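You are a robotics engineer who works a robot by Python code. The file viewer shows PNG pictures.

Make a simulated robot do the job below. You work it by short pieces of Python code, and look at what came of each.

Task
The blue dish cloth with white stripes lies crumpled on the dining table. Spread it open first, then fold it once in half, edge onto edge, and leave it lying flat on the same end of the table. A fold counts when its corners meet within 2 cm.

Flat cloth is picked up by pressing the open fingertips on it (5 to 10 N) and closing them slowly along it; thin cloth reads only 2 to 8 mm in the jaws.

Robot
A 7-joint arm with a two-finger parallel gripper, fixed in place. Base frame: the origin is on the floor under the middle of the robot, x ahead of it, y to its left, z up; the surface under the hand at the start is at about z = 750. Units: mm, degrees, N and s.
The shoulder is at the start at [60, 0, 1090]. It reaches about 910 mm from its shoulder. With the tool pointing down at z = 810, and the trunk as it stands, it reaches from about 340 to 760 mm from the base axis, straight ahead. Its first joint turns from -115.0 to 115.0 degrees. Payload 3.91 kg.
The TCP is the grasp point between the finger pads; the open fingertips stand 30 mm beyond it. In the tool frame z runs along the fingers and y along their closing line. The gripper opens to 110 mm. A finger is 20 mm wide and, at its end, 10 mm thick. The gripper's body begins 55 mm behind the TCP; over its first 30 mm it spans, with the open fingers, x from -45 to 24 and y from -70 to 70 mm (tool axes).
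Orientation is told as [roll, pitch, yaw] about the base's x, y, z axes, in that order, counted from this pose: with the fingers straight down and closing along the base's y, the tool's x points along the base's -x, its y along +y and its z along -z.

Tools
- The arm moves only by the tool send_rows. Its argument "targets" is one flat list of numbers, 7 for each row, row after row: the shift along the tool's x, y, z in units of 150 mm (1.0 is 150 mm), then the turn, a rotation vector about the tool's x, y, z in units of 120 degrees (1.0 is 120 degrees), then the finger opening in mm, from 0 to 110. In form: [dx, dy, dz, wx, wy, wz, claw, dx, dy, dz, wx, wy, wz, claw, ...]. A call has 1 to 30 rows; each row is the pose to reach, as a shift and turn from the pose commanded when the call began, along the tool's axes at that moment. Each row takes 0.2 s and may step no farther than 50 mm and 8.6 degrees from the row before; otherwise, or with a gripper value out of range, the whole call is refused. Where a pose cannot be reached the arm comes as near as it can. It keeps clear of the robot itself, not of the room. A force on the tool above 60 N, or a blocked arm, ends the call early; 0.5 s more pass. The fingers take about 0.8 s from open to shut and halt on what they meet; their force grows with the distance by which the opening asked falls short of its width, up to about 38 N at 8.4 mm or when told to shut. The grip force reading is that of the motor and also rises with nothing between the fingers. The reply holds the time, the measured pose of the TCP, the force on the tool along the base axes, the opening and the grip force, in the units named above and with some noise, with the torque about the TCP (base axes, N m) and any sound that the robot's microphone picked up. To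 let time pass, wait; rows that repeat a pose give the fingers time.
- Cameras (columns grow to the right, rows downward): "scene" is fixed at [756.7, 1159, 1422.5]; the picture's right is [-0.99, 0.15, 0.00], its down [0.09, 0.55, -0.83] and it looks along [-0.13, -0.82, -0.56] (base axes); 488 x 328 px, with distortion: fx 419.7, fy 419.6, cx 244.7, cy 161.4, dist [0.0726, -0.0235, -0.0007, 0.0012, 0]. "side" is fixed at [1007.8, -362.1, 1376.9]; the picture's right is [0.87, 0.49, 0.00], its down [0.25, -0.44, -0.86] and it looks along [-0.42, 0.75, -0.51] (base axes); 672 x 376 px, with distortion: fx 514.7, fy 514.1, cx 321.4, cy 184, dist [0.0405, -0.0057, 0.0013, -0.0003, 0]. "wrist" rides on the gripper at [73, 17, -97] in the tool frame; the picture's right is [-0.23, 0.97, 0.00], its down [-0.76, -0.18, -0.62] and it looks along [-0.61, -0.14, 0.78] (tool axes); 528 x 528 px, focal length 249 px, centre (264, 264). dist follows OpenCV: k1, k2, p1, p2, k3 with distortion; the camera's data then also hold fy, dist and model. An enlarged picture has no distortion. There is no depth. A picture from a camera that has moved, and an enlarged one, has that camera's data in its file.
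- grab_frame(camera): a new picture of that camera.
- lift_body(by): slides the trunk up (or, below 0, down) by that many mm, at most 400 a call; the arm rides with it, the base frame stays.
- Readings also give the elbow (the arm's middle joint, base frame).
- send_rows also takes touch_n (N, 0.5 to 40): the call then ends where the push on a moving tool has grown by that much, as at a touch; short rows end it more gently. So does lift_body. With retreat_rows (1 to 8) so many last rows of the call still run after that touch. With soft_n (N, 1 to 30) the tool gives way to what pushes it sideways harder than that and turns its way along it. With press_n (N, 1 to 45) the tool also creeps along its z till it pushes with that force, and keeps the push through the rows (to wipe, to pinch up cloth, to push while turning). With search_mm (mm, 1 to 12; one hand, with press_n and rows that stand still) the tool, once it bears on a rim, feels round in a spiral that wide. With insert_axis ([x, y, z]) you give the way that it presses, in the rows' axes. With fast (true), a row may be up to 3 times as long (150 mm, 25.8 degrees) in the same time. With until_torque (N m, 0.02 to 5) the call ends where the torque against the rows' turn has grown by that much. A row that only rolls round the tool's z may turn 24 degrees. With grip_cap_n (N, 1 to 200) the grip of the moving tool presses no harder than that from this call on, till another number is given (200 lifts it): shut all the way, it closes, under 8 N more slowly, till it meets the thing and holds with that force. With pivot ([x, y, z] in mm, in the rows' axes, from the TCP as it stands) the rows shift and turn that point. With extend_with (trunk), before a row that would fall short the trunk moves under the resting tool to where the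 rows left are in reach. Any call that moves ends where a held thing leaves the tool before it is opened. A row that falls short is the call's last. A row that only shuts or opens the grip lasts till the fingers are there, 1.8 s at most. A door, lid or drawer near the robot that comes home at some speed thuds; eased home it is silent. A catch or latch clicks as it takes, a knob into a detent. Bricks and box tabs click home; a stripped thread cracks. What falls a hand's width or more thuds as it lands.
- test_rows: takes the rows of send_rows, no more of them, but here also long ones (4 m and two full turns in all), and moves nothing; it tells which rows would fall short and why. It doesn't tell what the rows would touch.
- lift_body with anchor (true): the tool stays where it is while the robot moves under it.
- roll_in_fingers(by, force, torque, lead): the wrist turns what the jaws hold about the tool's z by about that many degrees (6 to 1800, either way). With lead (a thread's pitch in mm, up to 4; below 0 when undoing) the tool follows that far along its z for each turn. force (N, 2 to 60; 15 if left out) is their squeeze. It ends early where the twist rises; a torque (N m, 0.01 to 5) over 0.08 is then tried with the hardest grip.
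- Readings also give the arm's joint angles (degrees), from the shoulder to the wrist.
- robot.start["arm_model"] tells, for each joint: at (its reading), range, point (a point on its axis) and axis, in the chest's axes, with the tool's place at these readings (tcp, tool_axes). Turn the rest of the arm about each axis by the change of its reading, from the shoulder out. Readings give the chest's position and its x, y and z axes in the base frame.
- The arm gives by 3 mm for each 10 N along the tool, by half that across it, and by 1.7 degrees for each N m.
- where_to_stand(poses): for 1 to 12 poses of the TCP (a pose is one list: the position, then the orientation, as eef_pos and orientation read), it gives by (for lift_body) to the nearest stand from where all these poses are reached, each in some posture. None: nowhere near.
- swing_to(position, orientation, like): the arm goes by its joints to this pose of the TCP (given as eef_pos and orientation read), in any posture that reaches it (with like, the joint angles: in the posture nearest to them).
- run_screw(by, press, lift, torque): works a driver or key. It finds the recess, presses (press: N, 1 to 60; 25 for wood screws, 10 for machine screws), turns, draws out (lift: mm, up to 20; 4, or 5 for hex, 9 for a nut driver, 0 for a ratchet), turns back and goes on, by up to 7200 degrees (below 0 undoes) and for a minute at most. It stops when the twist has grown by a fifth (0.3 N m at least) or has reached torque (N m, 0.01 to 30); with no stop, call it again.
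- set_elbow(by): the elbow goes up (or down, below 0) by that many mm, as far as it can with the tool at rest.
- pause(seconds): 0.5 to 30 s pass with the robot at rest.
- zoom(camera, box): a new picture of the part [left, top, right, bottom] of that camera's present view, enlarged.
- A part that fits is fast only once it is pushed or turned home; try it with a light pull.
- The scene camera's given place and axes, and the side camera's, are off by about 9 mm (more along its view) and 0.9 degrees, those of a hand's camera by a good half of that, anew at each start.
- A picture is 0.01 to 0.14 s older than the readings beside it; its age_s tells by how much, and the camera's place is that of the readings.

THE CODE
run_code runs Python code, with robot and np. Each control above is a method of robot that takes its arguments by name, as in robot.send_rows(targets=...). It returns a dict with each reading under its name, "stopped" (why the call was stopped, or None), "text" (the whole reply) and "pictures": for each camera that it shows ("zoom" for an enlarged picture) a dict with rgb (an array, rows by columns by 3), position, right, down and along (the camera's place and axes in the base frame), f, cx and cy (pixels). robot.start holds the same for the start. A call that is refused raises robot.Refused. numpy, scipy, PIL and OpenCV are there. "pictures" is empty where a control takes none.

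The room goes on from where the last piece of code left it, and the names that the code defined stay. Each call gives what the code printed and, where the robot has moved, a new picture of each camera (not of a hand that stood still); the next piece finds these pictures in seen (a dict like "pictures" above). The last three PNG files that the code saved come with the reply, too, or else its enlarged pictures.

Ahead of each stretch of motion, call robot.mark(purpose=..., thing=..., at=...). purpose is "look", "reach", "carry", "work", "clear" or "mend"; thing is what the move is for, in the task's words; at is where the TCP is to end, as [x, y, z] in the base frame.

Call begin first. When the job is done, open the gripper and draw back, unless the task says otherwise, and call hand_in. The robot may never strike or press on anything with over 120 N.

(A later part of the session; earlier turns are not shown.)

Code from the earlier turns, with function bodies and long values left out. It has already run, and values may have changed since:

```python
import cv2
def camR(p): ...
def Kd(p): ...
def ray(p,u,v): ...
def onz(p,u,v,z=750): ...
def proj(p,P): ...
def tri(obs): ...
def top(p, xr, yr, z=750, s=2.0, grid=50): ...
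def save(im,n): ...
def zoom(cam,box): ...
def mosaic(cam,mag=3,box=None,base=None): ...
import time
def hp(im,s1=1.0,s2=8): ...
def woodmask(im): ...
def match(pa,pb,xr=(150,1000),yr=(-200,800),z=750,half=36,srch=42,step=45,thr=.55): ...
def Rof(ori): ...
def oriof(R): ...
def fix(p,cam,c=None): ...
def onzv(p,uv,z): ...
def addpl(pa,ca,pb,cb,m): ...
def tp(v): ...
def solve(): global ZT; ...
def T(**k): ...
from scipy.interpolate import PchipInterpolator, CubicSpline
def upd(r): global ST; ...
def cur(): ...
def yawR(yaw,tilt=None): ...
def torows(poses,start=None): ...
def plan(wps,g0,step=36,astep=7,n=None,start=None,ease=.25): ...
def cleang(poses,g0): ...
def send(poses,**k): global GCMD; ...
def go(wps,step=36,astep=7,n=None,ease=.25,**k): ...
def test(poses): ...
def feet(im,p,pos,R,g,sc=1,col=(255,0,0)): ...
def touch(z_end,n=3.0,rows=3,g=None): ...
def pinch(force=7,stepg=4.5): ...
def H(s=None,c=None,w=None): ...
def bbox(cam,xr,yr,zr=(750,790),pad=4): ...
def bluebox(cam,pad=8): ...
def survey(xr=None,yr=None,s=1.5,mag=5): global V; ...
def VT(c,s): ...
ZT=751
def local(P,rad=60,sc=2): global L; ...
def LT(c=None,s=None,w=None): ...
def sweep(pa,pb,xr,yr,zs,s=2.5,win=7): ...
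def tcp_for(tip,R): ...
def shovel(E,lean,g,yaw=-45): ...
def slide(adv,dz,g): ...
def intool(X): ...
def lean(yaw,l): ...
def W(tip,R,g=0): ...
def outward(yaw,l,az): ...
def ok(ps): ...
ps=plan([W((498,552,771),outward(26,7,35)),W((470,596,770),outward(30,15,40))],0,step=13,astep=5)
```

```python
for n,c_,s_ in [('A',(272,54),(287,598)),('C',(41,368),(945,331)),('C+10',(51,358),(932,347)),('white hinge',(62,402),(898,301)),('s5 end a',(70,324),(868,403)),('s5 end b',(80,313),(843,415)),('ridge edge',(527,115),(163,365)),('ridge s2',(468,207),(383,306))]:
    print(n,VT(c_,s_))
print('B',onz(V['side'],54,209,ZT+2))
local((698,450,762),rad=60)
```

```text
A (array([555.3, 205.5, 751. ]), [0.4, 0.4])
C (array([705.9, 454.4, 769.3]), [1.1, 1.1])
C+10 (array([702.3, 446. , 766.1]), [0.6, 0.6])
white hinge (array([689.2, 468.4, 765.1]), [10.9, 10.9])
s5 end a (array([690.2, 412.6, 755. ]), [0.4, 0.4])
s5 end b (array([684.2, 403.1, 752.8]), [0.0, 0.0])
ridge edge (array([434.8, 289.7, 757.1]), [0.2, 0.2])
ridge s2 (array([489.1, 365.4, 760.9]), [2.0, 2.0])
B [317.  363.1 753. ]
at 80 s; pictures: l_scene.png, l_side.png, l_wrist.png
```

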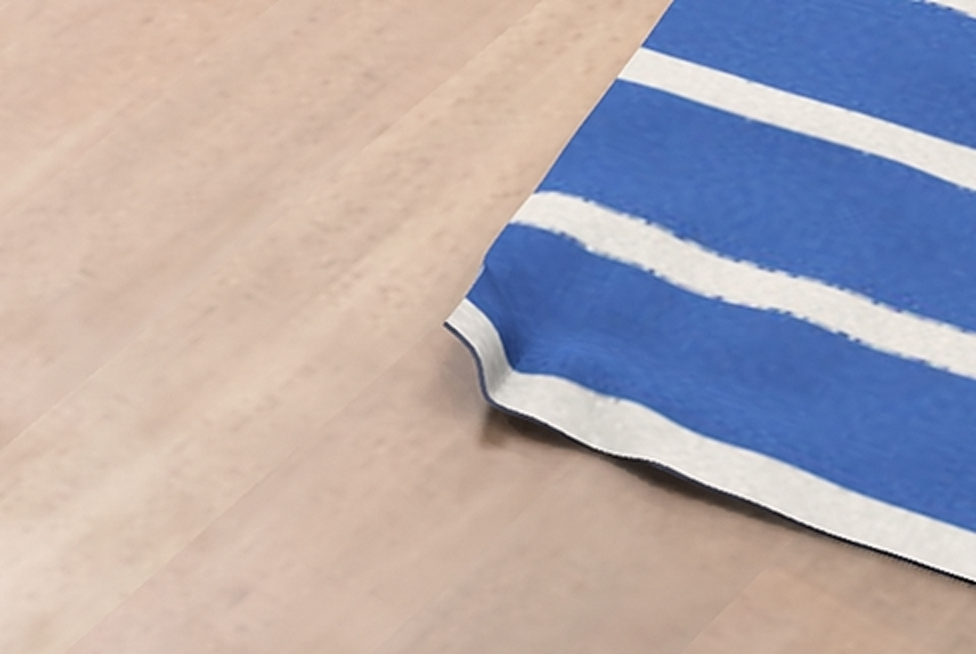

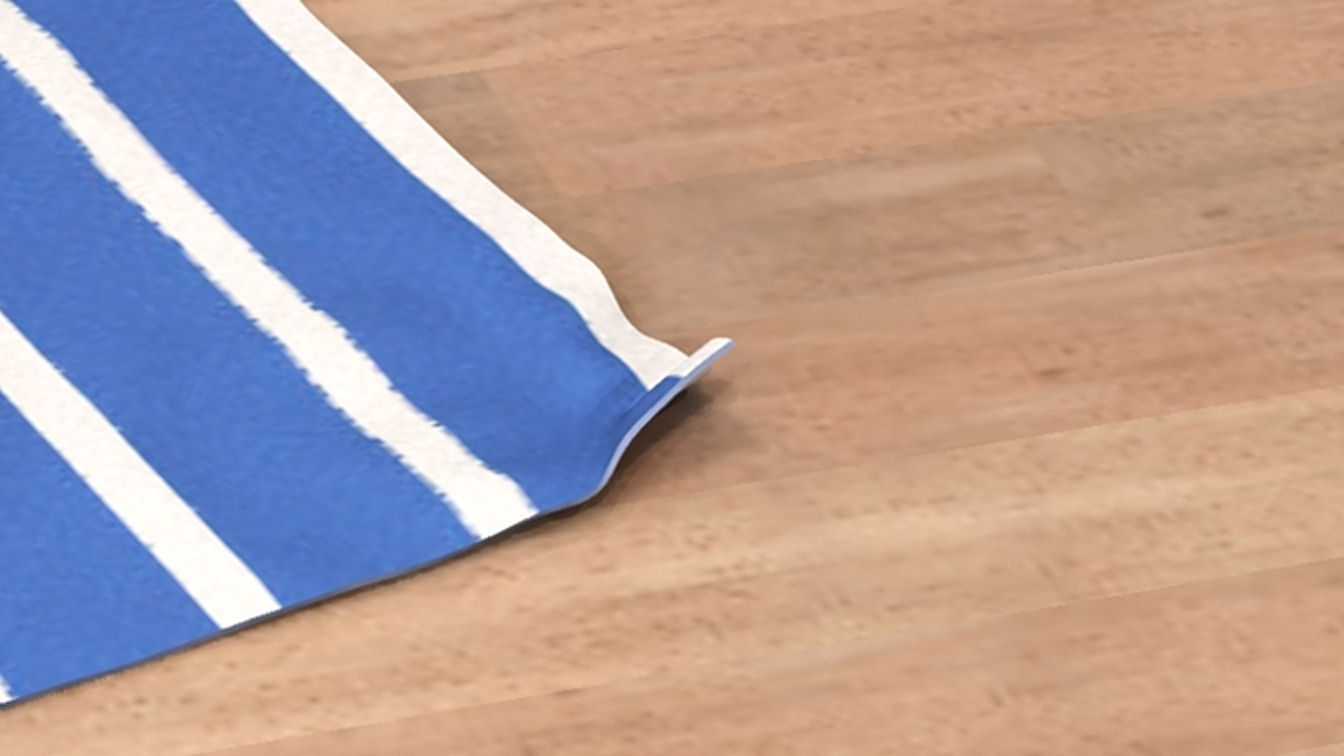

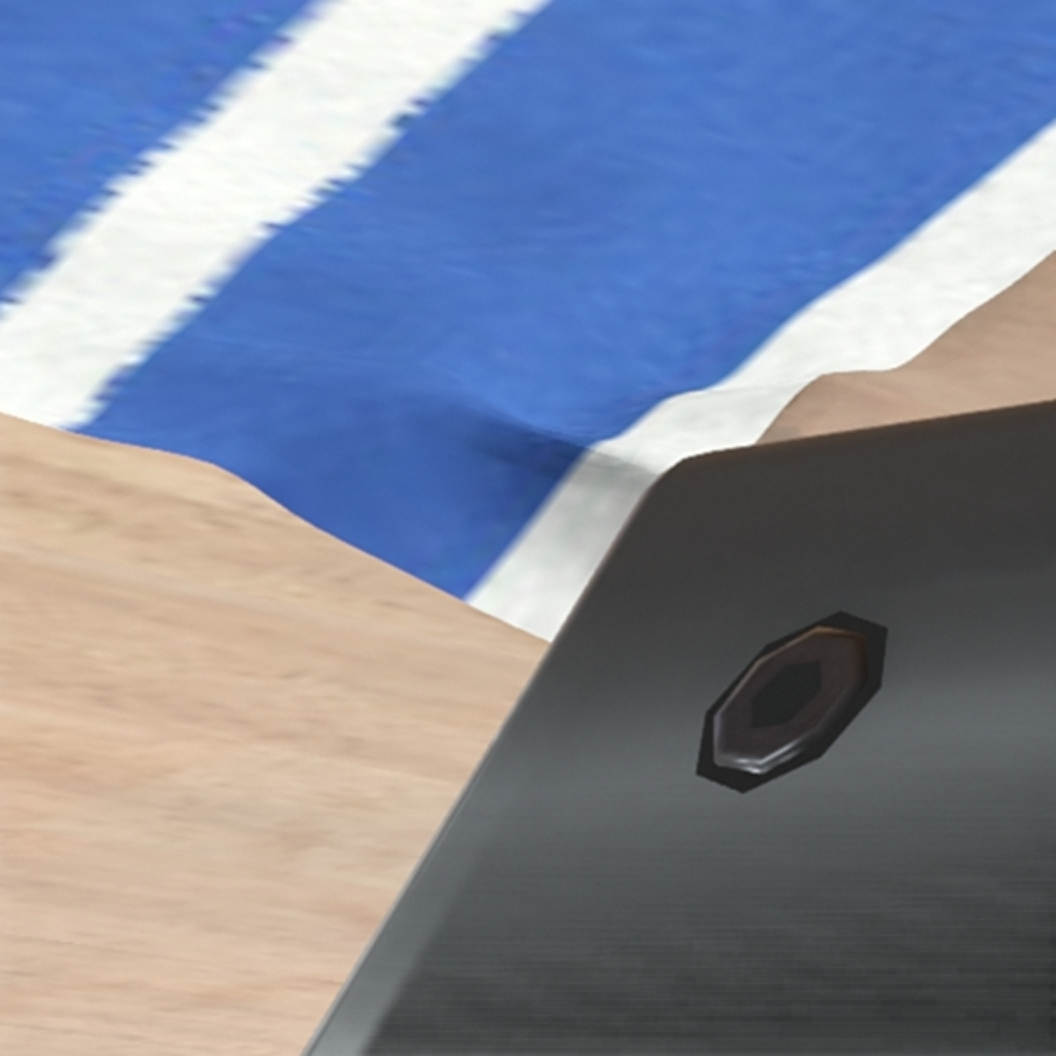

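```python
p,R=cur(); tip=p+30*R[:,2]; print(tip)
dv=np.array([np.cos(np.radians(112)),np.sin(np.radians(112)),0])
def edge_pose(E,R,g): return (np.array(E)-R@np.array([0,-g/2,30.]),R,g)
Ra=outward(28,13,45); Rb=outward(26,11,48)
def Ez(adv,z): 
    e=tip+dv*adv; e[2]=z; return e
ps=[edge_pose(Ez(2,766),Ra,0),edge_pose(Ez(4,764),Rb,0),edge_pose(Ez(5,763),Rb,8),edge_pose(Ez(8,762),Rb,14),edge_pose(Ez(12,760),Rb,14),edge_pose(Ez(14,758),Rb,14)]
if ok(ps+[edge_pose(Ez(14,750),Rb,14)]):
    robot.mark(purpose='work',thing='dish cloth: let go and smooth the corner flat',at=ps[-1][0].tolist())
    r=send(ps)
    r=touch(cur()[0][2]-8,n=3,rows=2)
    local(Ez(5,755),rad=55)
```

```text
[472.6 594.5 769.3]
7 every row is in reach
t 82.4 pos [455.6, 610.1, 789.9] ori [4.2, -9.9, 25.4] F [-0.1, 0.2, 0.3] open 13.9 grip 0.1 stop None
t 83.6 pos [457.3, 611.3, 783.4] ori [4.1, -10.1, 25.2] F [0.4, -0.2, 1.4] open 14.0 grip 0.1 stop stopped in row 2: the force on the tool changed by as much as was asked; the commanded pose now lies on the row's line, as far along as the tool got
at 84 s; pictures: scene, wrist, side, l_scene.png, l_side.png, l_wrist.png
```

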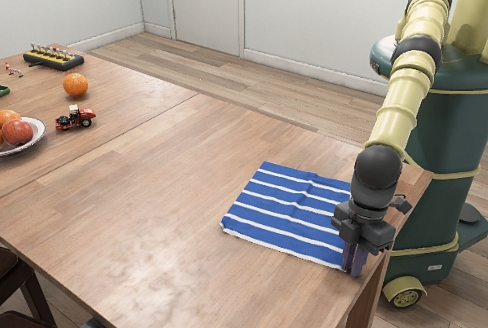

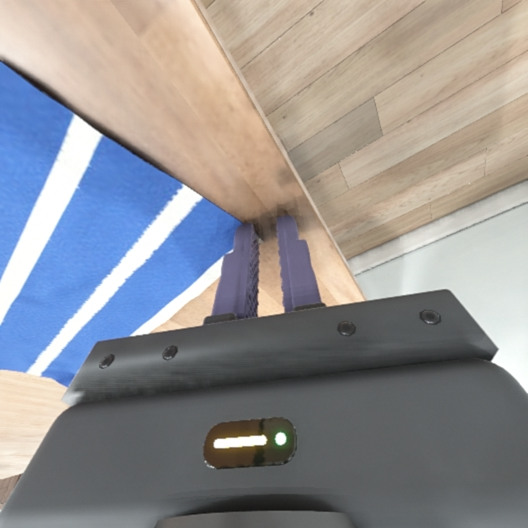

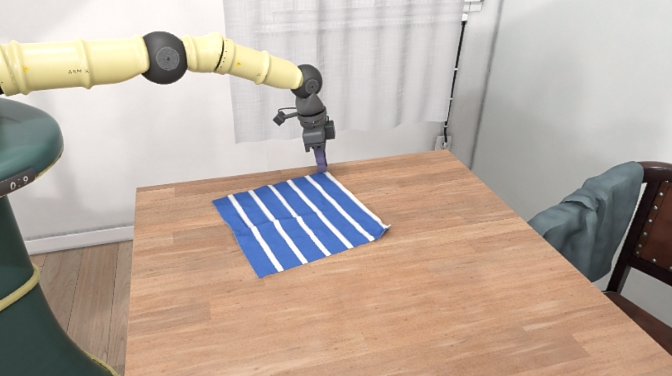

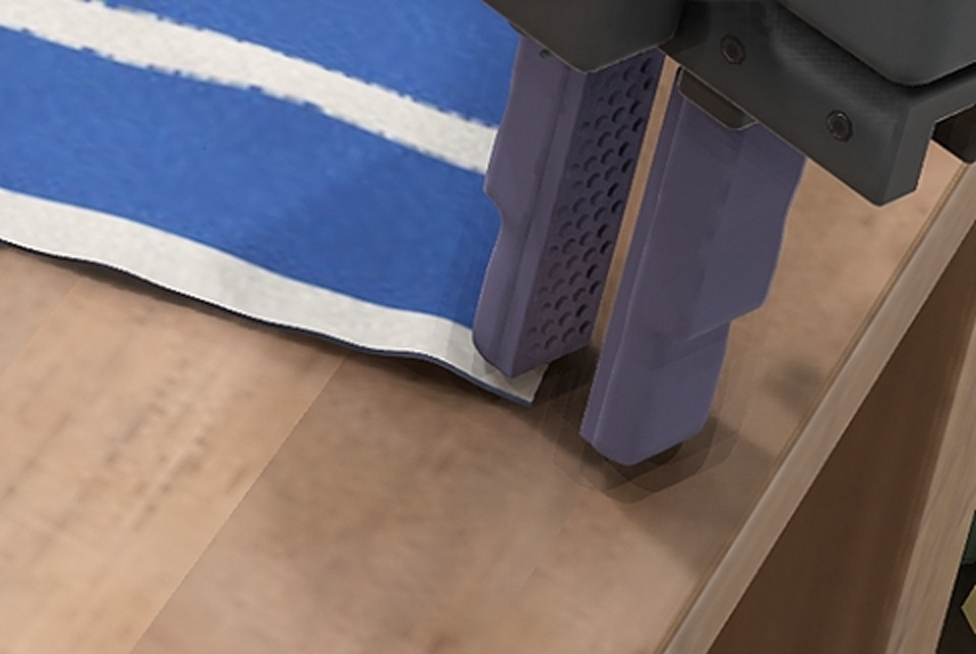

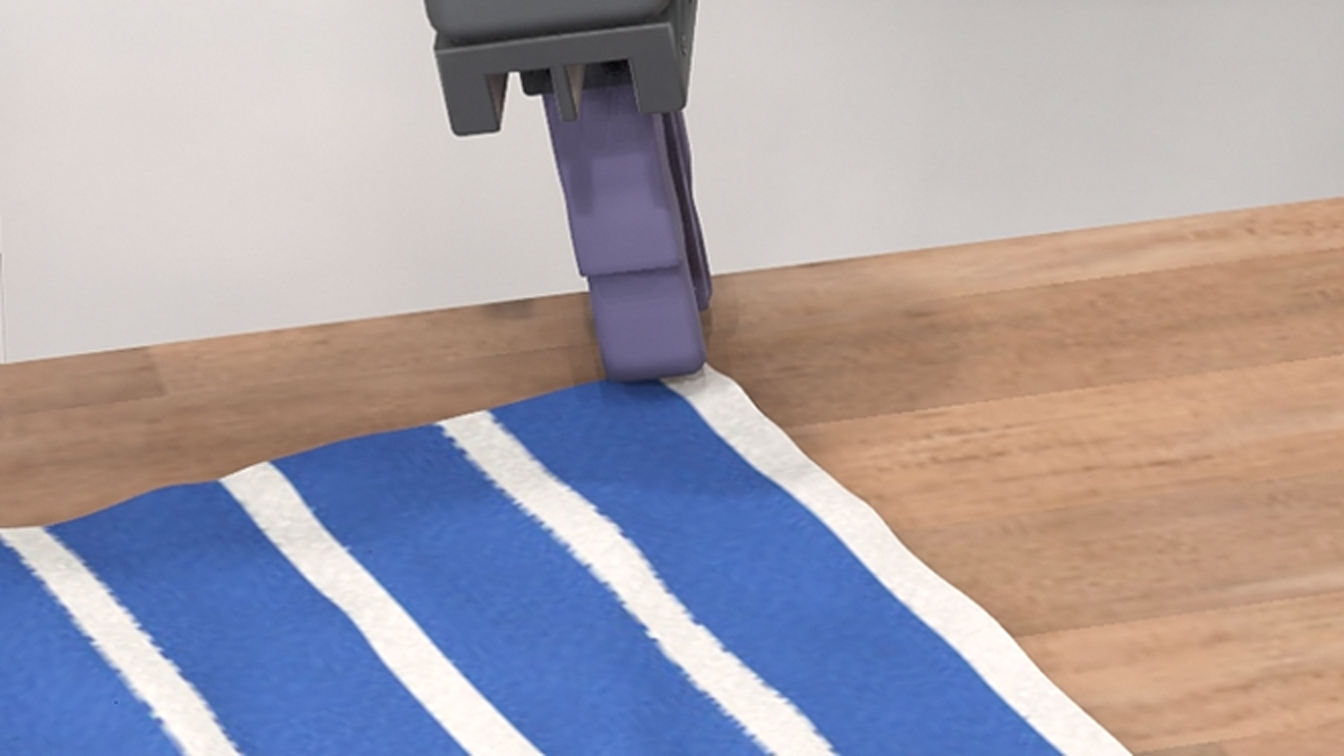

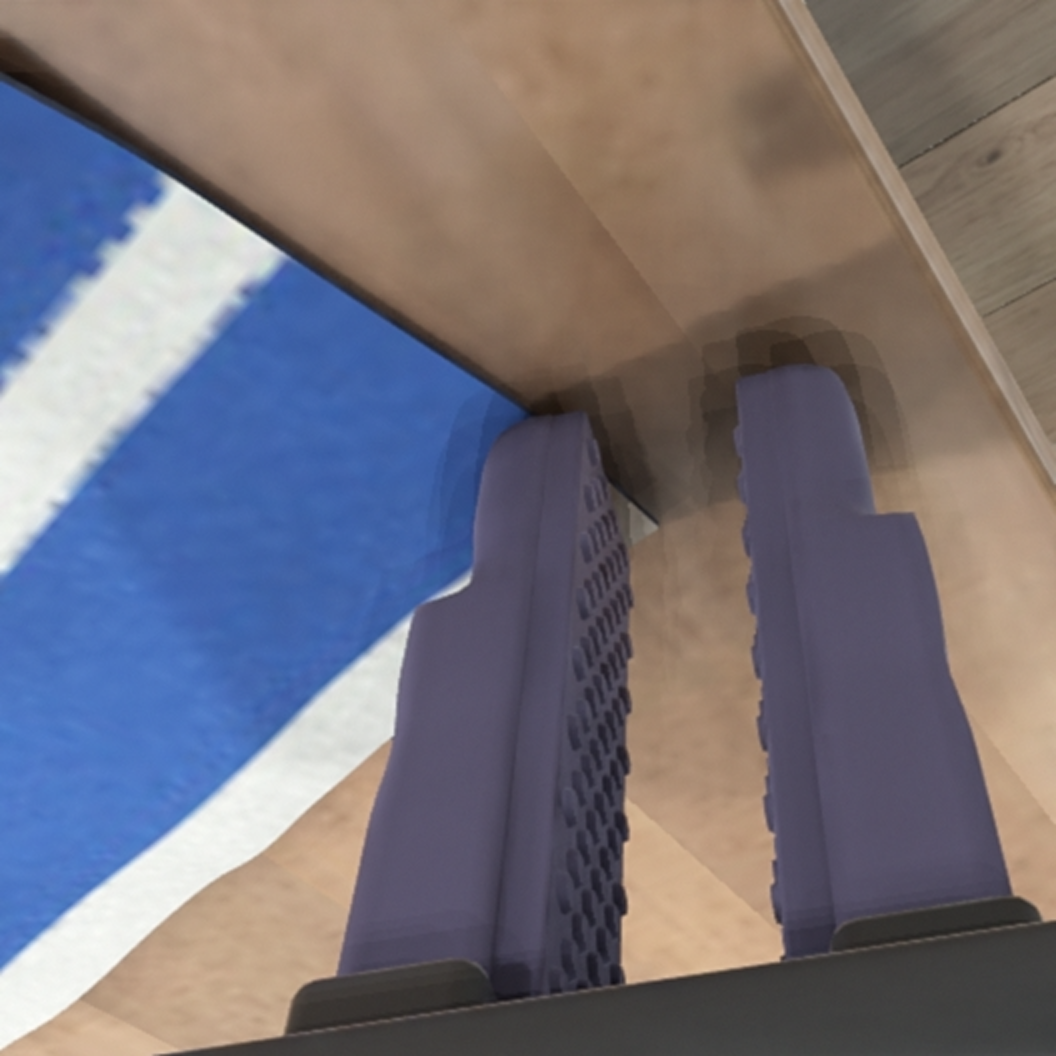

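```python
src = r'''
import numpy as np
from scipy.spatial import cKDTree
def cr(a,b): return np.stack([a[:,1]*b[:,2]-a[:,2]*b[:,1],a[:,2]*b[:,0]-a[:,0]*b[:,2],a[:,0]*b[:,1]-a[:,1]*b[:,0]],1)
def dt_(a,b): return np.einsum('ij,ij->i',a,b)
class Cloth:
    def __init__(s,n=13,L=287.,Lb=18.,yld=.35,mu=.6,muc=.3,alt=False,flip=False,dt=.001):
        s.n=n; s.h=h=L/(n-1); s.dt=dt; s.mu=mu; s.muc=muc; s.yld=yld
        I,J=np.meshgrid(range(n),range(n),indexing='ij')
        s.x=np.stack([I.ravel()*h,J.ravel()*h-L/2,np.zeros(n*n)],1); s.x0=s.x.copy(); s.v=np.zeros_like(s.x)
        id=lambda i,j:i*n+j; T=[]
        for i in range(n-1):
            for j in range(n-1):
                a,b,c,d=id(i,j),id(i+1,j),id(i+1,j+1),id(i,j+1)
                T+=[(a,b,c),(a,c,d)] if ((alt and (i+j)%2==1)==flip) else [(a,b,d),(b,c,d)]
        s.T=np.array(T); E={}
        for t in T:
            for k in range(3): E.setdefault(tuple(sorted((t[k],t[(k+1)%3]))),[]).append((t[k],t[(k+1)%3],t[(k+2)%3]))
        cols=[]
        for e in E:
            for c,u in cols:
                if e[0] not in u and e[1] not in u: c.append(e); u.update(e); break
            else: cols.append(([e],set(e)))
        s.cols=[(np.array(c)[:,0],np.array(c)[:,1],np.linalg.norm(s.x[np.array(c)[:,0]]-s.x[np.array(c)[:,1]],axis=1)) for c,u in cols]
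        s.H=np.array([(v[0][0],v[0][1],v[0][2],v[1][2]) for v in E.values() if len(v)==2])
        el=np.linalg.norm(s.x[s.H[:,0]]-s.x[s.H[:,1]],axis=1)
        s.k=9810*Lb**3*el**2/(h*h)/(h*h)   # per unit vertex mass
        s.th0=np.zeros(len(s.H)); s.th=np.zeros(len(s.H))
        s.w=np.ones(n*n); s.cnt=0; s.pv=np.zeros(0,int); s.pt=s.pv; s.sd=np.zeros(0)
        s.far=np.linalg.norm(s.x[:,None]-s.x[s.T].mean(1)[None],axis=2)>1.15*h
        s.side=np.zeros((n*n,len(s.T)))
    def acc(s,idx,val):
        N=len(s.x); return np.stack([np.bincount(idx,val[:,k],N) for k in range(3)],1)
    def step(s,pins=None,damp=1.5):
        x=s.x; dt=s.dt; H=s.H
        a,b,c,d=x[H[:,0]],x[H[:,1]],x[H[:,2]],x[H[:,3]]
        e=b-a; n1=cr(e,c-a); n2=cr(d-a,e); l=np.sqrt(dt_(e,e)); q1=dt_(n1,n1); q2=dt_(n2,n2)
        th=np.arctan2(dt_(cr(n2,n1),e)/l,dt_(n1,n2)); th=s.th+(th-s.th+np.pi)%(2*np.pi)-np.pi
        s.th0=np.clip(s.th0,th-s.yld,th+s.yld); M=-s.k*((th-s.th0)+.004*(th-s.th)/dt); s.th=th
        gc=n1*(l/q1*M)[:,None]; gd=n2*(l/q2*M)[:,None]; tc=(dt_(c-a,e)/l/l)[:,None]; td=(dt_(d-a,e)/l/l)[:,None]
        F=s.acc(H.T.ravel(),np.concatenate([-(1-tc)*gc-(1-td)*gd,-tc*gc-td*gd,gc,gd])); F[:,2]-=9810
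        s.v=(s.v+dt*F)*(1-damp*dt); p=x+dt*s.v; w=np.ones(len(x))
        if pins is not None: w[pins[0]]=1e-6; p[pins[0]]=pins[1]
        for it in range(2):
            for i,j,r in (s.cols if it==0 else s.cols[::-1]):
                dd=p[j]-p[i]; ll=np.sqrt(dt_(dd,dd)); wi=w[i]; wj=w[j]; dd*=((1-r/ll)/(wi+wj))[:,None]
                p[i]+=dd*wi[:,None]; p[j]-=dd*wj[:,None]
        if s.cnt%10==0:
            ce=p[s.T].mean(1); D=((p[:,None]-ce[None])**2).sum(2); m=(D<(.85*s.h)**2)&s.far
            s.side[~m]=0; s.pv,s.pt=np.nonzero(m)
        s.cnt+=1
        if len(s.pv):
            t=s.T[s.pt]; A=p[t[:,0]]; e1=p[t[:,1]]-A; e2=p[t[:,2]]-A; r=p[s.pv]-A; nn=cr(e1,e2); q=dt_(nn,nn)
            b1=dt_(cr(r,e2),nn)/q; b2=dt_(cr(e1,r),nn)/q; b0=1-b1-b2; nn/=np.sqrt(q)[:,None]; ds=dt_(r,nn)
            ins=(np.minimum(np.minimum(b0,b1),b2)>-.05); sd=s.side[s.pv,s.pt]
            sd=np.where((sd==0)|~ins|(abs(ds)>4),np.sign(ds),sd); s.side[s.pv,s.pt]=sd
            pen=2.5-sd*ds; k=ins&(pen>0)
            if k.any():
                t=t[k]; B=np.stack([b0[k],b1[k],b2[k]],1); v=s.pv[k]; N=nn[k]*sd[k,None]; pe=np.minimum(pen[k],.15)*.5
                mv=p-x; rel=mv[v]-(mv[t]*B[...,None]).sum(1); rel-=N*dt_(rel,N)[:,None]; rl=np.sqrt(dt_(rel,rel))+1e-9
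                cc=(N*pe[:,None]-rel*np.minimum(.4,s.muc*pe/rl)[:,None])/(1+(B*B).sum(1))[:,None]
                p+=s.acc(np.concatenate([v,t[:,0],t[:,1],t[:,2]]),np.concatenate([cc,-cc*B[:,:1],-cc*B[:,1:2],-cc*B[:,2:]]))*w[:,None]
        pen=np.maximum(-p[:,2],0); p[:,2]+=pen; mv=(p-x)[:,:2]; ml=np.sqrt(dt_(mv,mv))+1e-12
        p[:,:2]-=mv*(np.minimum(1,s.mu*pen/ml)*w)[:,None]
        s.v=(p-x)/dt; s.x=p
'''
open('clothsim.py','w').write(src)
import importlib, sys, os
sys.path.insert(0,os.getcwd())
import clothsim; importlib.reload(clothsim)
print(os.cpu_count())
def draw(cl,x,W=330,az=35,el=35,sc=.75,cen=(143,0,20)):
    a,e=np.radians(az),np.radians(el)
    r=np.array([np.cos(a),np.sin(a),0]); f=np.array([-np.sin(a)*np.cos(e),np.cos(a)*np.cos(e),-np.sin(e)]); u=np.cross(r,f)
    q=x-np.array(cen); uv=np.stack([W/2+sc*q@r,W/2-sc*q@u],1); dp=q@f
    im=np.full((W,W,3),235,np.uint8)
    o=np.array([[0,-143.5,0],[287,-143.5,0],[287,143.5,0],[0,143.5,0]])-np.array(cen)
    cv2.polylines(im,[np.stack([W/2+sc*o@r,W/2-sc*o@u],1).astype(np.int32)],True,(150,150,150),1)
    for t in cl.T[np.argsort(-dp[cl.T].mean(1))]:
        n=np.cross(x[t[1]]-x[t[0]],x[t[2]]-x[t[0]]); n/=np.linalg.norm(n)
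        col=np.array([70,110,230]) if n@f<0 else np.array([240,150,60])
        col=col*(.45+.55*abs(n@np.array([.3,-.3,.9])))
        P=np.round(uv[t]).astype(np.int32); cv2.fillConvexPoly(im,P,col.tolist()); cv2.polylines(im,[P],True,(col*.75).tolist(),1)
    return im
t0=time.time(); ims=[]
for Lb in (10,16,24):
    cl=clothsim.Cloth(Lb=Lb); i0=12
    for k in range(3500):
        f=min(1,k/2500); f=f*f*(3-2*f)
        cl.step(([i0],(cl.x0[i0]+f*np.array([120,-120,450]))[None]))
    x=cl.x; xy=x[:,:2]-x[:,:2].mean(0); u_,s_,v_=np.linalg.svd(xy,full_matrices=False); print(Lb,np.ptp(xy@v_.T,axis=0),np.ptp(x[:,2]),time.time()-t0)
    ims.append(np.vstack([draw(cl,x,cen=(120,20,250),el=5,az=45),draw(cl,x,cen=(120,20,250),el=-89,az=45)]))
save(np.hstack(ims),'a.png')
```

```text
2
10 [192.8  96.3] 405.0985960843896 4.376675128936768
16 [180.6 123.3] 403.8438228382538 8.466389656066895
24 [187.1 181. ] 401.6964589305525 12.500290393829346
at 84 s; pictures: a.png
```

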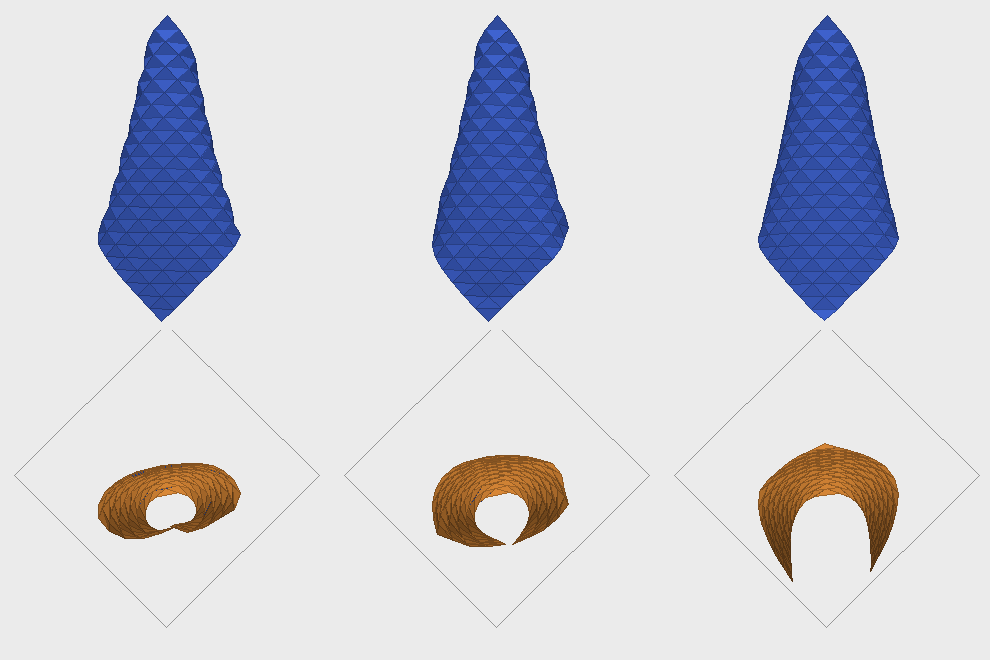

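```python
def smooth(f): f=np.clip(f,0,1); return f*f*(3-2*f)
def polyline(P):
    P=np.array(P,float); s=np.r_[0,np.cumsum(np.linalg.norm(np.diff(P,axis=0),axis=1))]; f=PchipInterpolator(s/s[-1],P); return f,s[-1]
def foldsim(path,snaps=(.25,.45,.65,.85,1),speed=110,pin=6,rel=True,**k):
    cl=clothsim.Cloth(**k); n=cl.n; i0=pin; rng=np.random.default_rng(0); cl.th0+=rng.normal(0,.05,len(cl.th0))
    f,Lp=polyline(path); N=int(Lp/speed/cl.dt); tt=np.linspace(0,1,N); tt=.5*tt+.5*smooth(tt); P=f(tt); out=[]; si=0
    for i in range(N):
        cl.step(([i0],(cl.x0[i0]+P[i])[None]))
        if si<len(snaps) and tt[i]>=snaps[si]-1e-9: out.append(cl.x.copy()); si+=1
    for i in range(500): cl.step()
    out.append(cl.x.copy()); x=cl.x
    err=[x[0]-x[n*(n-1)],x[n-1]-x[-1],x[n//2]-x[n*(n-1)+n//2]]
    return cl,out,np.array(err),x[:,2].max()
def strip(cl,out,W=250): return np.hstack([draw(cl,x,W=W,sc=.58) for x in out[:-1]]+[draw(cl,out[-1],W=W,sc=.7,az=0,el=89.9)])
paths={'low':[(0,0,0),(15,0,25),(60,0,40),(150,0,40),(240,0,35),(285,0,12)],
       'mid':[(0,0,0),(15,0,45),(70,0,85),(150,0,90),(240,0,65),(285,0,12)],
       'high':[(0,0,0),(15,0,60),(60,0,112),(143,0,138),(226,0,112),(270,0,60),(285,0,12)]}
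t0=time.time(); rows=[]
for Lb,alt in ((9,False),(13,True)):
    for nm,pa in paths.items():
        cl,out,err,zm=foldsim(pa,Lb=Lb,alt=alt); print(Lb,nm,err.round(0).tolist(),round(zm),round(time.time()-t0)); rows.append(strip(cl,out))
save(np.vstack(rows),'a.png')
```

```text
9 low [[-3.0, -1.0, 0.0], [-96.0, -97.0, 5.0], [-2.0, -1.0, 2.0]] 10 5
9 mid [[-0.0, 0.0, 2.0], [-96.0, -95.0, 6.0], [-0.0, -0.0, 3.0]] 9 11
9 high [[48.0, 32.0, 0.0], [-107.0, -144.0, 18.0], [6.0, 3.0, 28.0]] 38 16
13 low [[-55.0, 47.0, 8.0], [-55.0, -48.0, 5.0], [-7.0, -0.0, 2.0]] 14 21
13 mid [[-48.0, 48.0, 8.0], [-48.0, -48.0, 6.0], [-0.0, -0.0, 3.0]] 8 26
13 high [[-96.0, 57.0, 9.0], [-76.0, -76.0, 9.0], [-17.0, -35.0, 30.0]] 48 34
at 84 s; pictures: a.png
```

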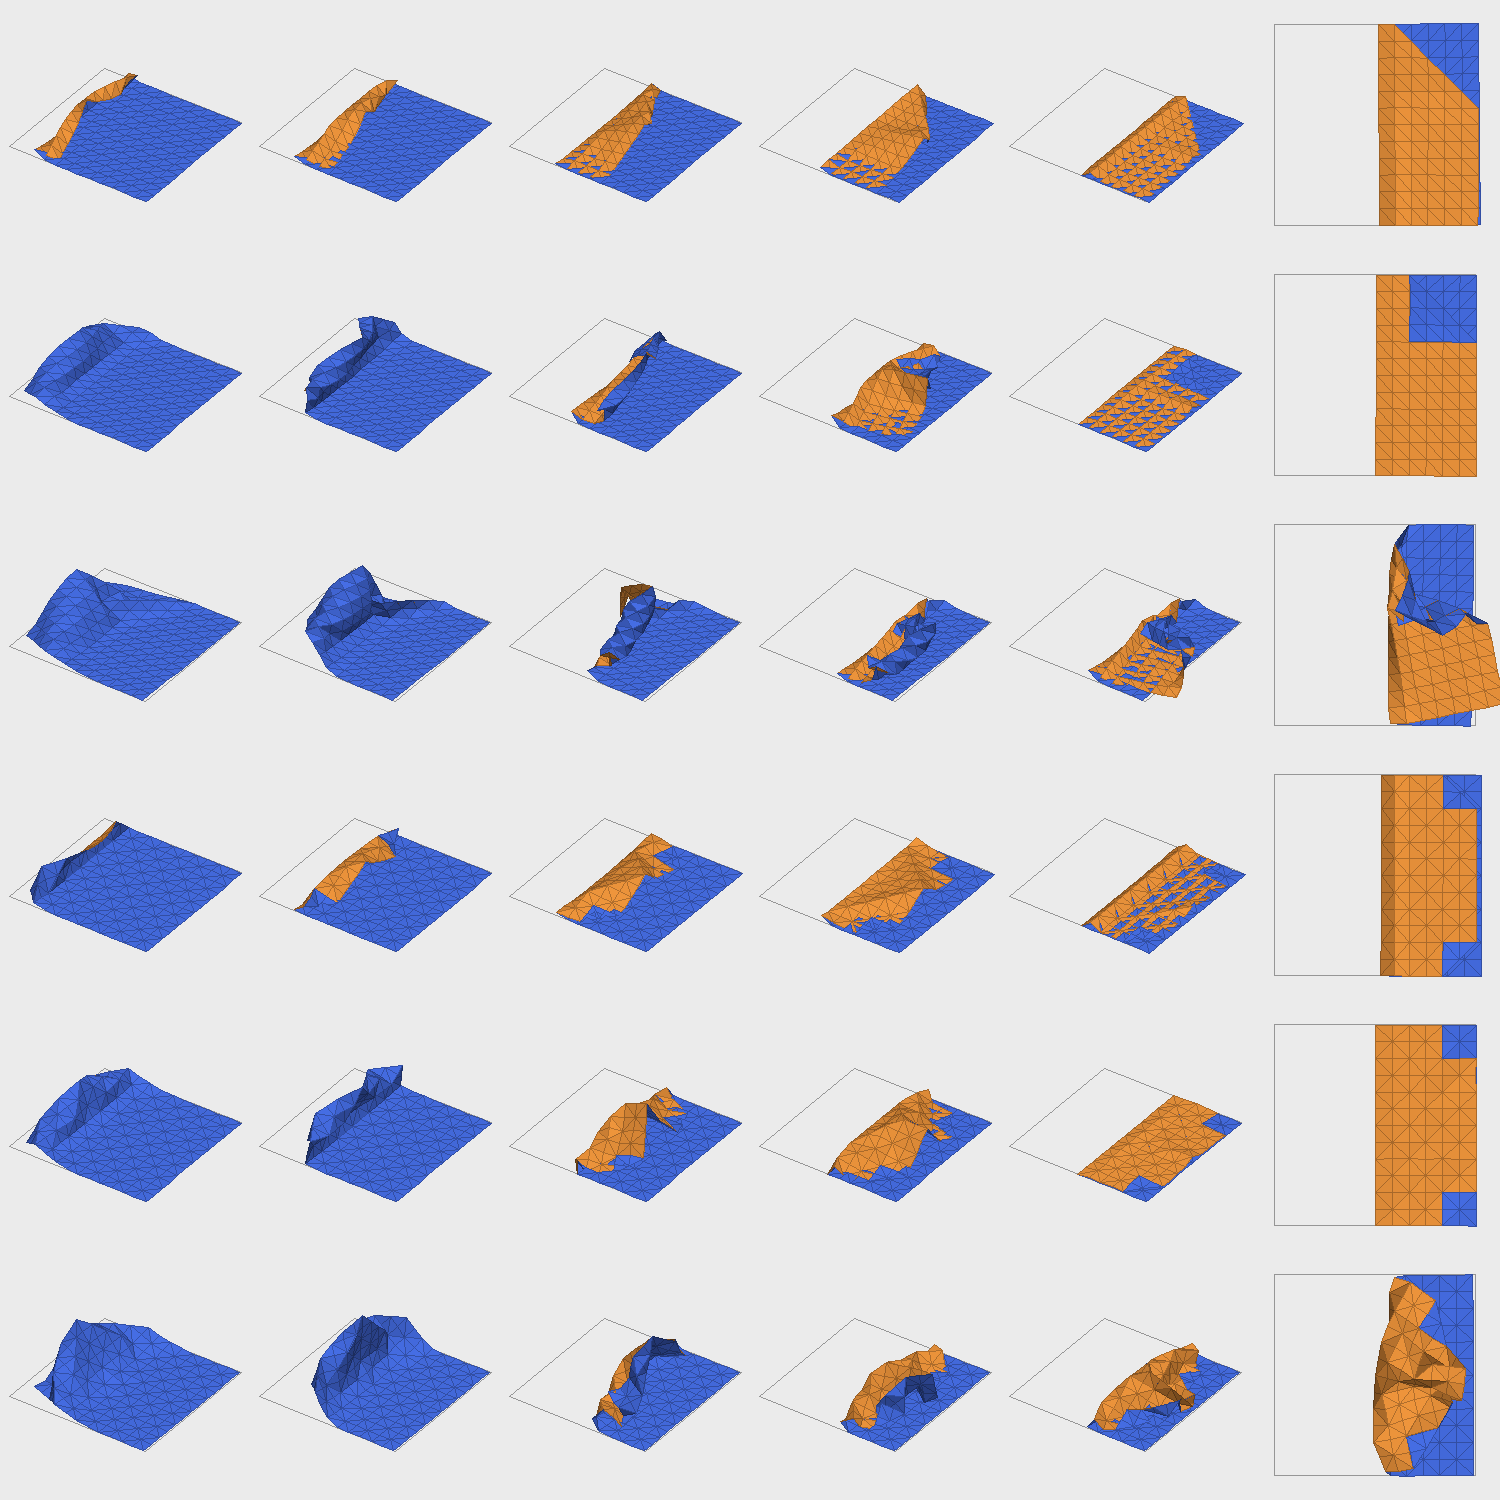

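```python
paths={'vlow':[(0,0,0),(8,0,14),(35,0,24),(150,0,25),(240,0,22),(285,0,12)],
       'low':[(0,0,0),(15,0,25),(60,0,40),(150,0,40),(240,0,35),(285,0,12)],
       'mid':[(0,0,0),(15,0,40),(70,0,65),(150,0,68),(240,0,50),(285,0,12)]}
t0=time.time(); rows=[]
for Lb in (11,16):
    for nm,pa in paths.items():
        cl,out,err,zm=foldsim(pa,Lb=Lb,alt=True,n=17,pin=8,yld=.5); print(Lb,nm,err.round(0).tolist(),round(zm),round(time.time()-t0)); rows.append(strip(cl,out))
save(np.vstack(rows),'a.png'); rows=[]
for Lb in (11,16):
    for nm in ('low','mid'):
        cl,out,err,zm=foldsim(paths[nm],Lb=Lb,alt=True,n=17,pin=0,yld=.5); print('corner',Lb,nm,err.round(0).tolist(),round(zm),round(time.time()-t0)); rows.append(strip(cl,out))
save(np.vstack(rows),'b.png')
```

```text
11 vlow [[-44.0, 35.0, 5.0], [-42.0, -37.0, 5.0], [-7.0, -1.0, 2.0]] 12 7
11 low [[-91.0, 39.0, 2.0], [-36.0, -37.0, 11.0], [-5.0, -2.0, 16.0]] 28 16
11 mid [[-72.0, 72.0, 6.0], [-71.0, -71.0, 6.0], [-0.0, -0.0, 3.0]] 10 28
16 vlow [[-10.0, 0.0, 2.0], [-10.0, -0.0, 2.0], [-10.0, 0.0, 2.0]] 14 39
16 low [[-4.0, 0.0, 2.0], [-4.0, -0.0, 2.0], [-4.0, 0.0, 4.0]] 10 53
16 mid [[-73.0, 72.0, 5.0], [-73.0, -71.0, 7.0], [-2.0, 0.0, 2.0]] 8 69
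corner 11 low [[-36.0, -5.0, 2.0], [-36.0, -5.0, 2.0], [-36.0, -5.0, 3.0]] 5 84
corner 11 mid [[-46.0, 3.0, 2.0], [-171.0, -122.0, 0.0], [-70.0, -9.0, 21.0]] 27 99
corner 16 low [[-36.0, -5.0, 2.0], [-66.0, -46.0, 8.0], [-36.0, -5.0, 2.0]] 8 114
corner 16 mid [[-36.0, -2.0, 2.0], [-101.0, -24.0, 2.0], [-60.0, -9.0, 3.0]] 23 128
at 84 s; pictures: a.png, b.png
```

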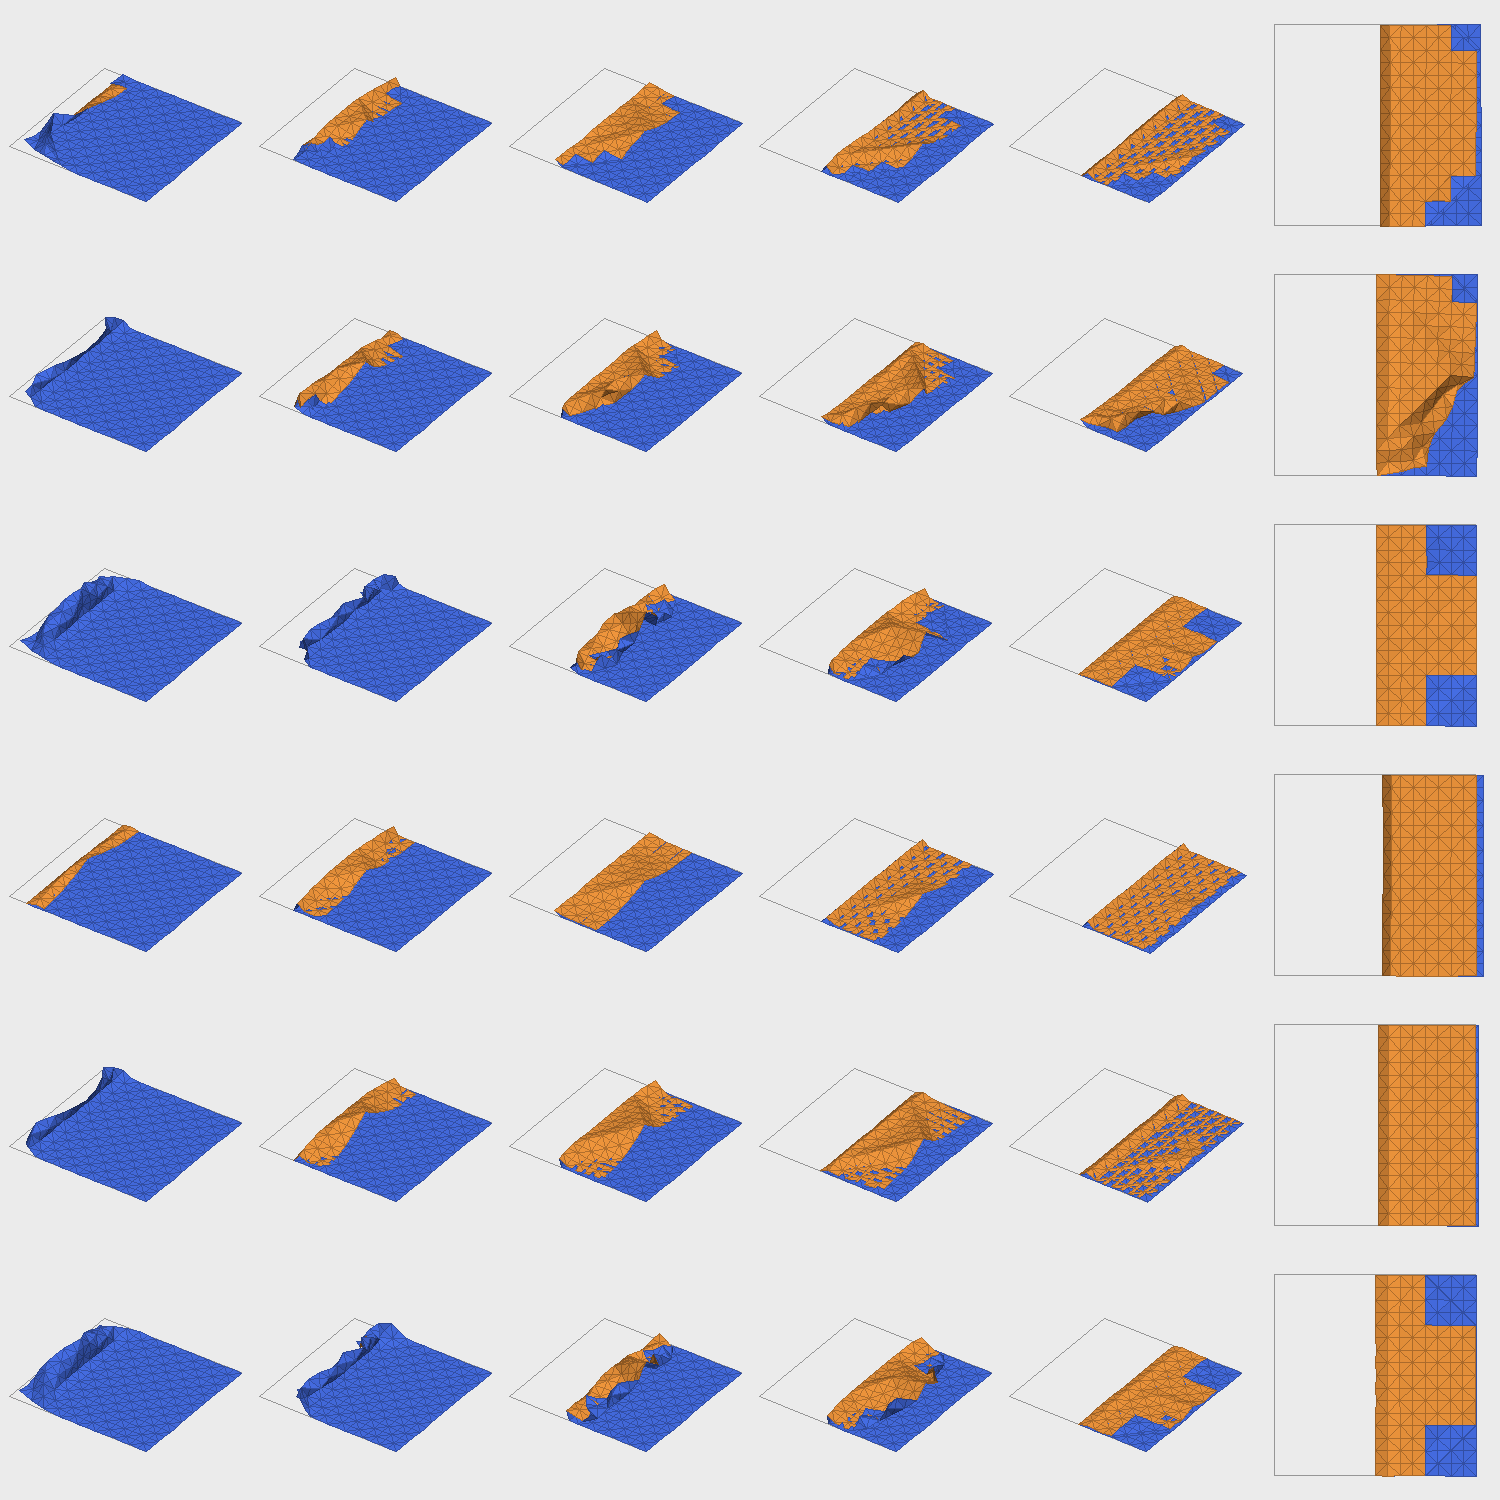

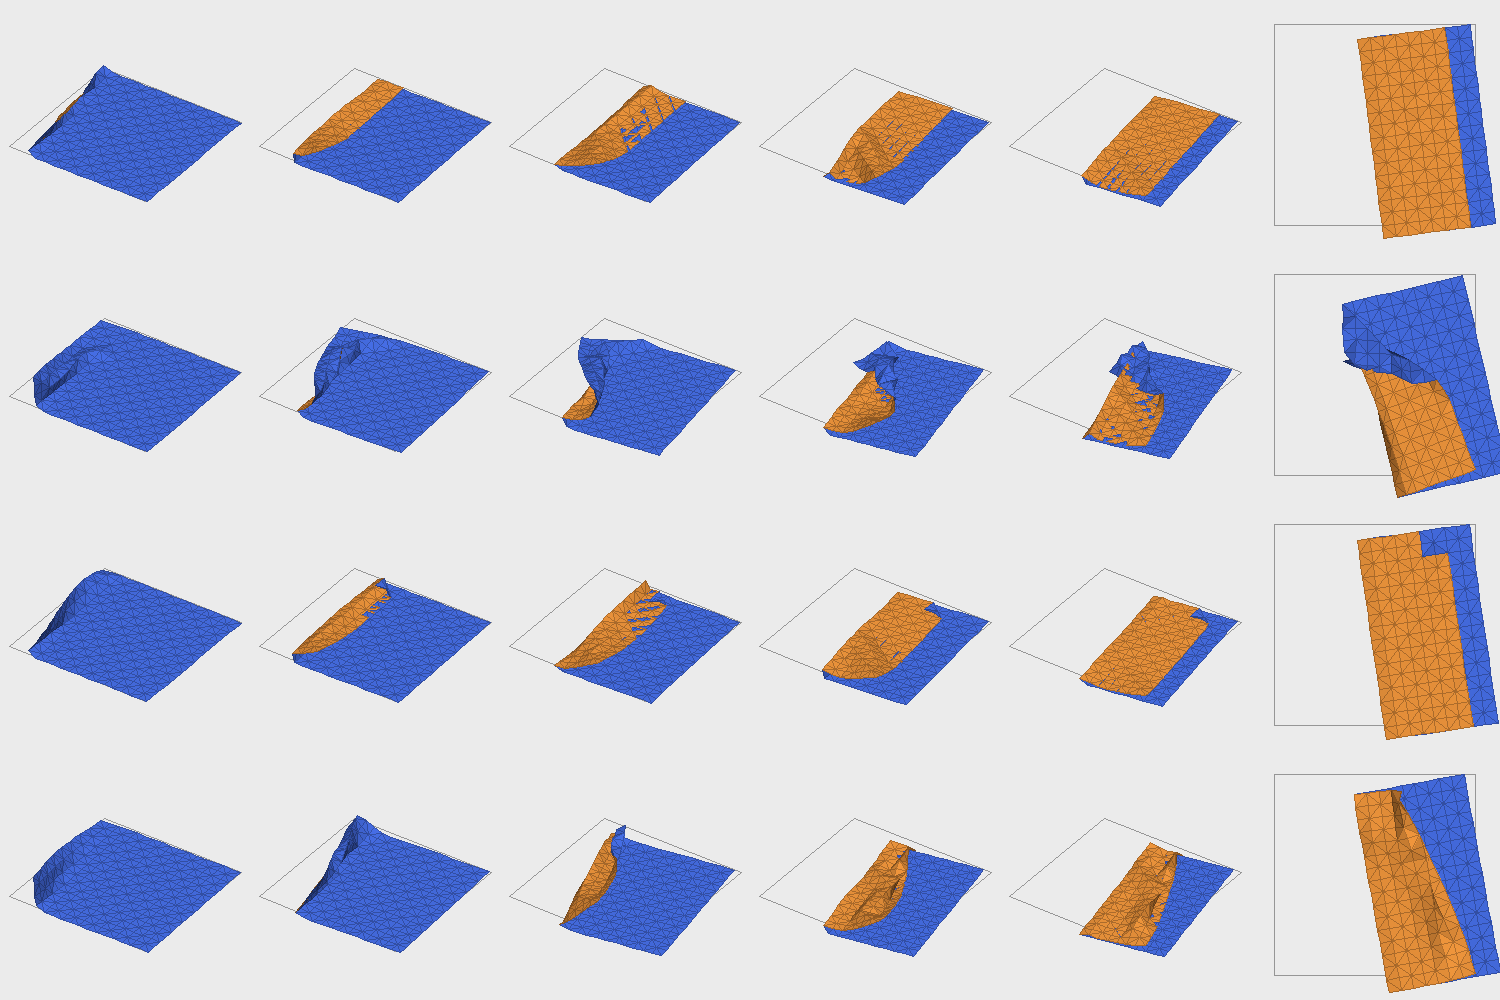

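```python
def foldsim2(path,grasp='P',snaps=(.12,.25,.45,.7,1),speed=110,curl=(0,0),seed=0,post=None,col=None,**k):
    """path rows: (x, z, lean) of the fingertips; lean>0: fingers point forward"""
    cl=clothsim.Cloth(**k); n=cl.n; m=n//2 if col is None else col; h=cl.h; rng=np.random.default_rng(seed); cl.th0+=rng.normal(0,.05,len(cl.th0))
    for c,a in zip((0,n-1),curl):
        if a:
            for i in range(250): 
                f=smooth(i/200)*a; cl.step(([c],(cl.x0[c]+np.array([18*(1-np.cos(f)),18*(1-np.cos(f))*(1 if c==0 else -1),25*np.sin(f)]))[None]))
    for i in range(150): cl.step()
    y0=cl.x0[m,1]
    if grasp=='P':
        ids=[m,n+m,2*n+m]
        for i in range(700):
            a=smooth(i/700)*1.5; cl.step((ids,np.array([[2*h-2*h*np.cos(a),y0,0],[2*h-h*np.cos(a),y0,h*np.sin(a)],[2*h,y0,0]])))
        loc=np.array([[-h*np.cos(a),0],[0,h*np.sin(a)],[h*np.cos(a),0]]); o=np.array([2*h-h*np.cos(a),0])
    elif grasp=='S':
        ids=[m,n+m]
        for i in range(600):
            a=smooth(i/600)*np.pi/2; cl.step((ids,np.array([[h-h*np.cos(a),y0,h*np.sin(a)],[h,y0,0]])))
        loc=np.array([[0,h/2],[0,-h/2]]); o=np.array([h,h/2])
    P=np.array([(o[0],o[1],0)]+list(path),float); s=np.r_[0,np.cumsum(np.linalg.norm(np.diff(P*[1,1,.6],axis=0),axis=1))]; f=PchipInterpolator(s/s[-1],P)
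    N=int(s[-1]/speed/cl.dt); tt=np.linspace(0,1,N); tt=.5*tt+.5*smooth(tt); Q=f(tt); out=[]; si=0
    for i in range(N):
        a=np.radians(Q[i,2]); q=loc@np.array([[np.cos(a),np.sin(a)],[-np.sin(a),np.cos(a)]])+Q[i,:2]
        cl.step((ids,np.c_[q[:,0],np.full(len(q),y0),np.maximum(q[:,1],0)]))
        if si<len(snaps) and tt[i]>=snaps[si]-1e-9: out.append(cl.x.copy()); si+=1
    for i in range(500): cl.step()
    out.append(cl.x.copy()); x=cl.x
    return cl,out,np.array([x[0]-x[n*(n-1)],x[n-1]-x[-1],x[n//2]-x[n*(n-1)+n//2]]),x[:,2].max()
t0=time.time()
for nm,g,pa in (('a','P',[(45,14,-15),(80,22,-40),(160,24,-55),(240,18,-55),(258,12,-55)]),('b','S',[(45,16,-20),(80,22,-40),(160,24,-55),(250,18,-55),(282,14,-55)])):
    rows=[]
    for Lb,alt,curl in ((8,True,(0,0)),(11,True,(0,0)),(16,True,(0,0)),(11,False,(0,0)),(11,True,(1.2,.6))):
        cl,out,err,zm=foldsim2(pa,g,Lb=Lb,alt=alt,n=17,yld=.5,curl=curl); print(g,Lb,alt,curl,err.round(0).tolist(),round(zm),round(time.time()-t0)); rows.append(strip(cl,out))
    save(np.vstack(rows),nm+'.png')
```

```text
P 8 True (0, 0) [[-35.0, 35.0, 11.0], [-35.0, -35.0, 11.0], [-36.0, 0.0, 7.0]] 11 17
P 11 True (0, 0) [[-30.0, 38.0, 10.0], [-35.0, -33.0, 10.0], [-33.0, 3.0, 7.0]] 16 35
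P 16 True (0, 0) [[-36.0, 1.0, 5.0], [-36.0, -0.0, 6.0], [-35.0, 0.0, 8.0]] 9 51
P 11 False (0, 0) [[-35.0, 0.0, 7.0], [-71.0, -72.0, 7.0], [-36.0, -0.0, 6.0]] 9 66
P 11 True (1.2, 0.6) [[-36.0, 0.0, 7.0], [-35.0, -36.0, 10.0], [-36.0, -0.0, 7.0]] 10 83
S 8 True (0, 0) [[-16.0, 0.0, 2.0], [-71.0, -18.0, 2.0], [-18.0, 1.0, 3.0]] 24 99
S 11 True (0, 0) [[-98.0, 51.0, 2.0], [-55.0, -35.0, 5.0], [-19.0, 1.0, 7.0]] 23 114
S 16 True (0, 0) [[-102.0, 36.0, 2.0], [-59.0, -34.0, 6.0], [-23.0, 2.0, 7.0]] 23 129
S 11 False (0, 0) [[-53.0, 16.0, 0.0], [-111.0, -45.0, 5.0], [-20.0, 3.0, 15.0]] 23 143
S 11 True (1.2, 0.6) [[-79.0, 18.0, 2.0], [-100.0, -43.0, 0.0], [-23.0, -0.0, 24.0]] 34 160
at 84 s; pictures: a.png, b.png
```

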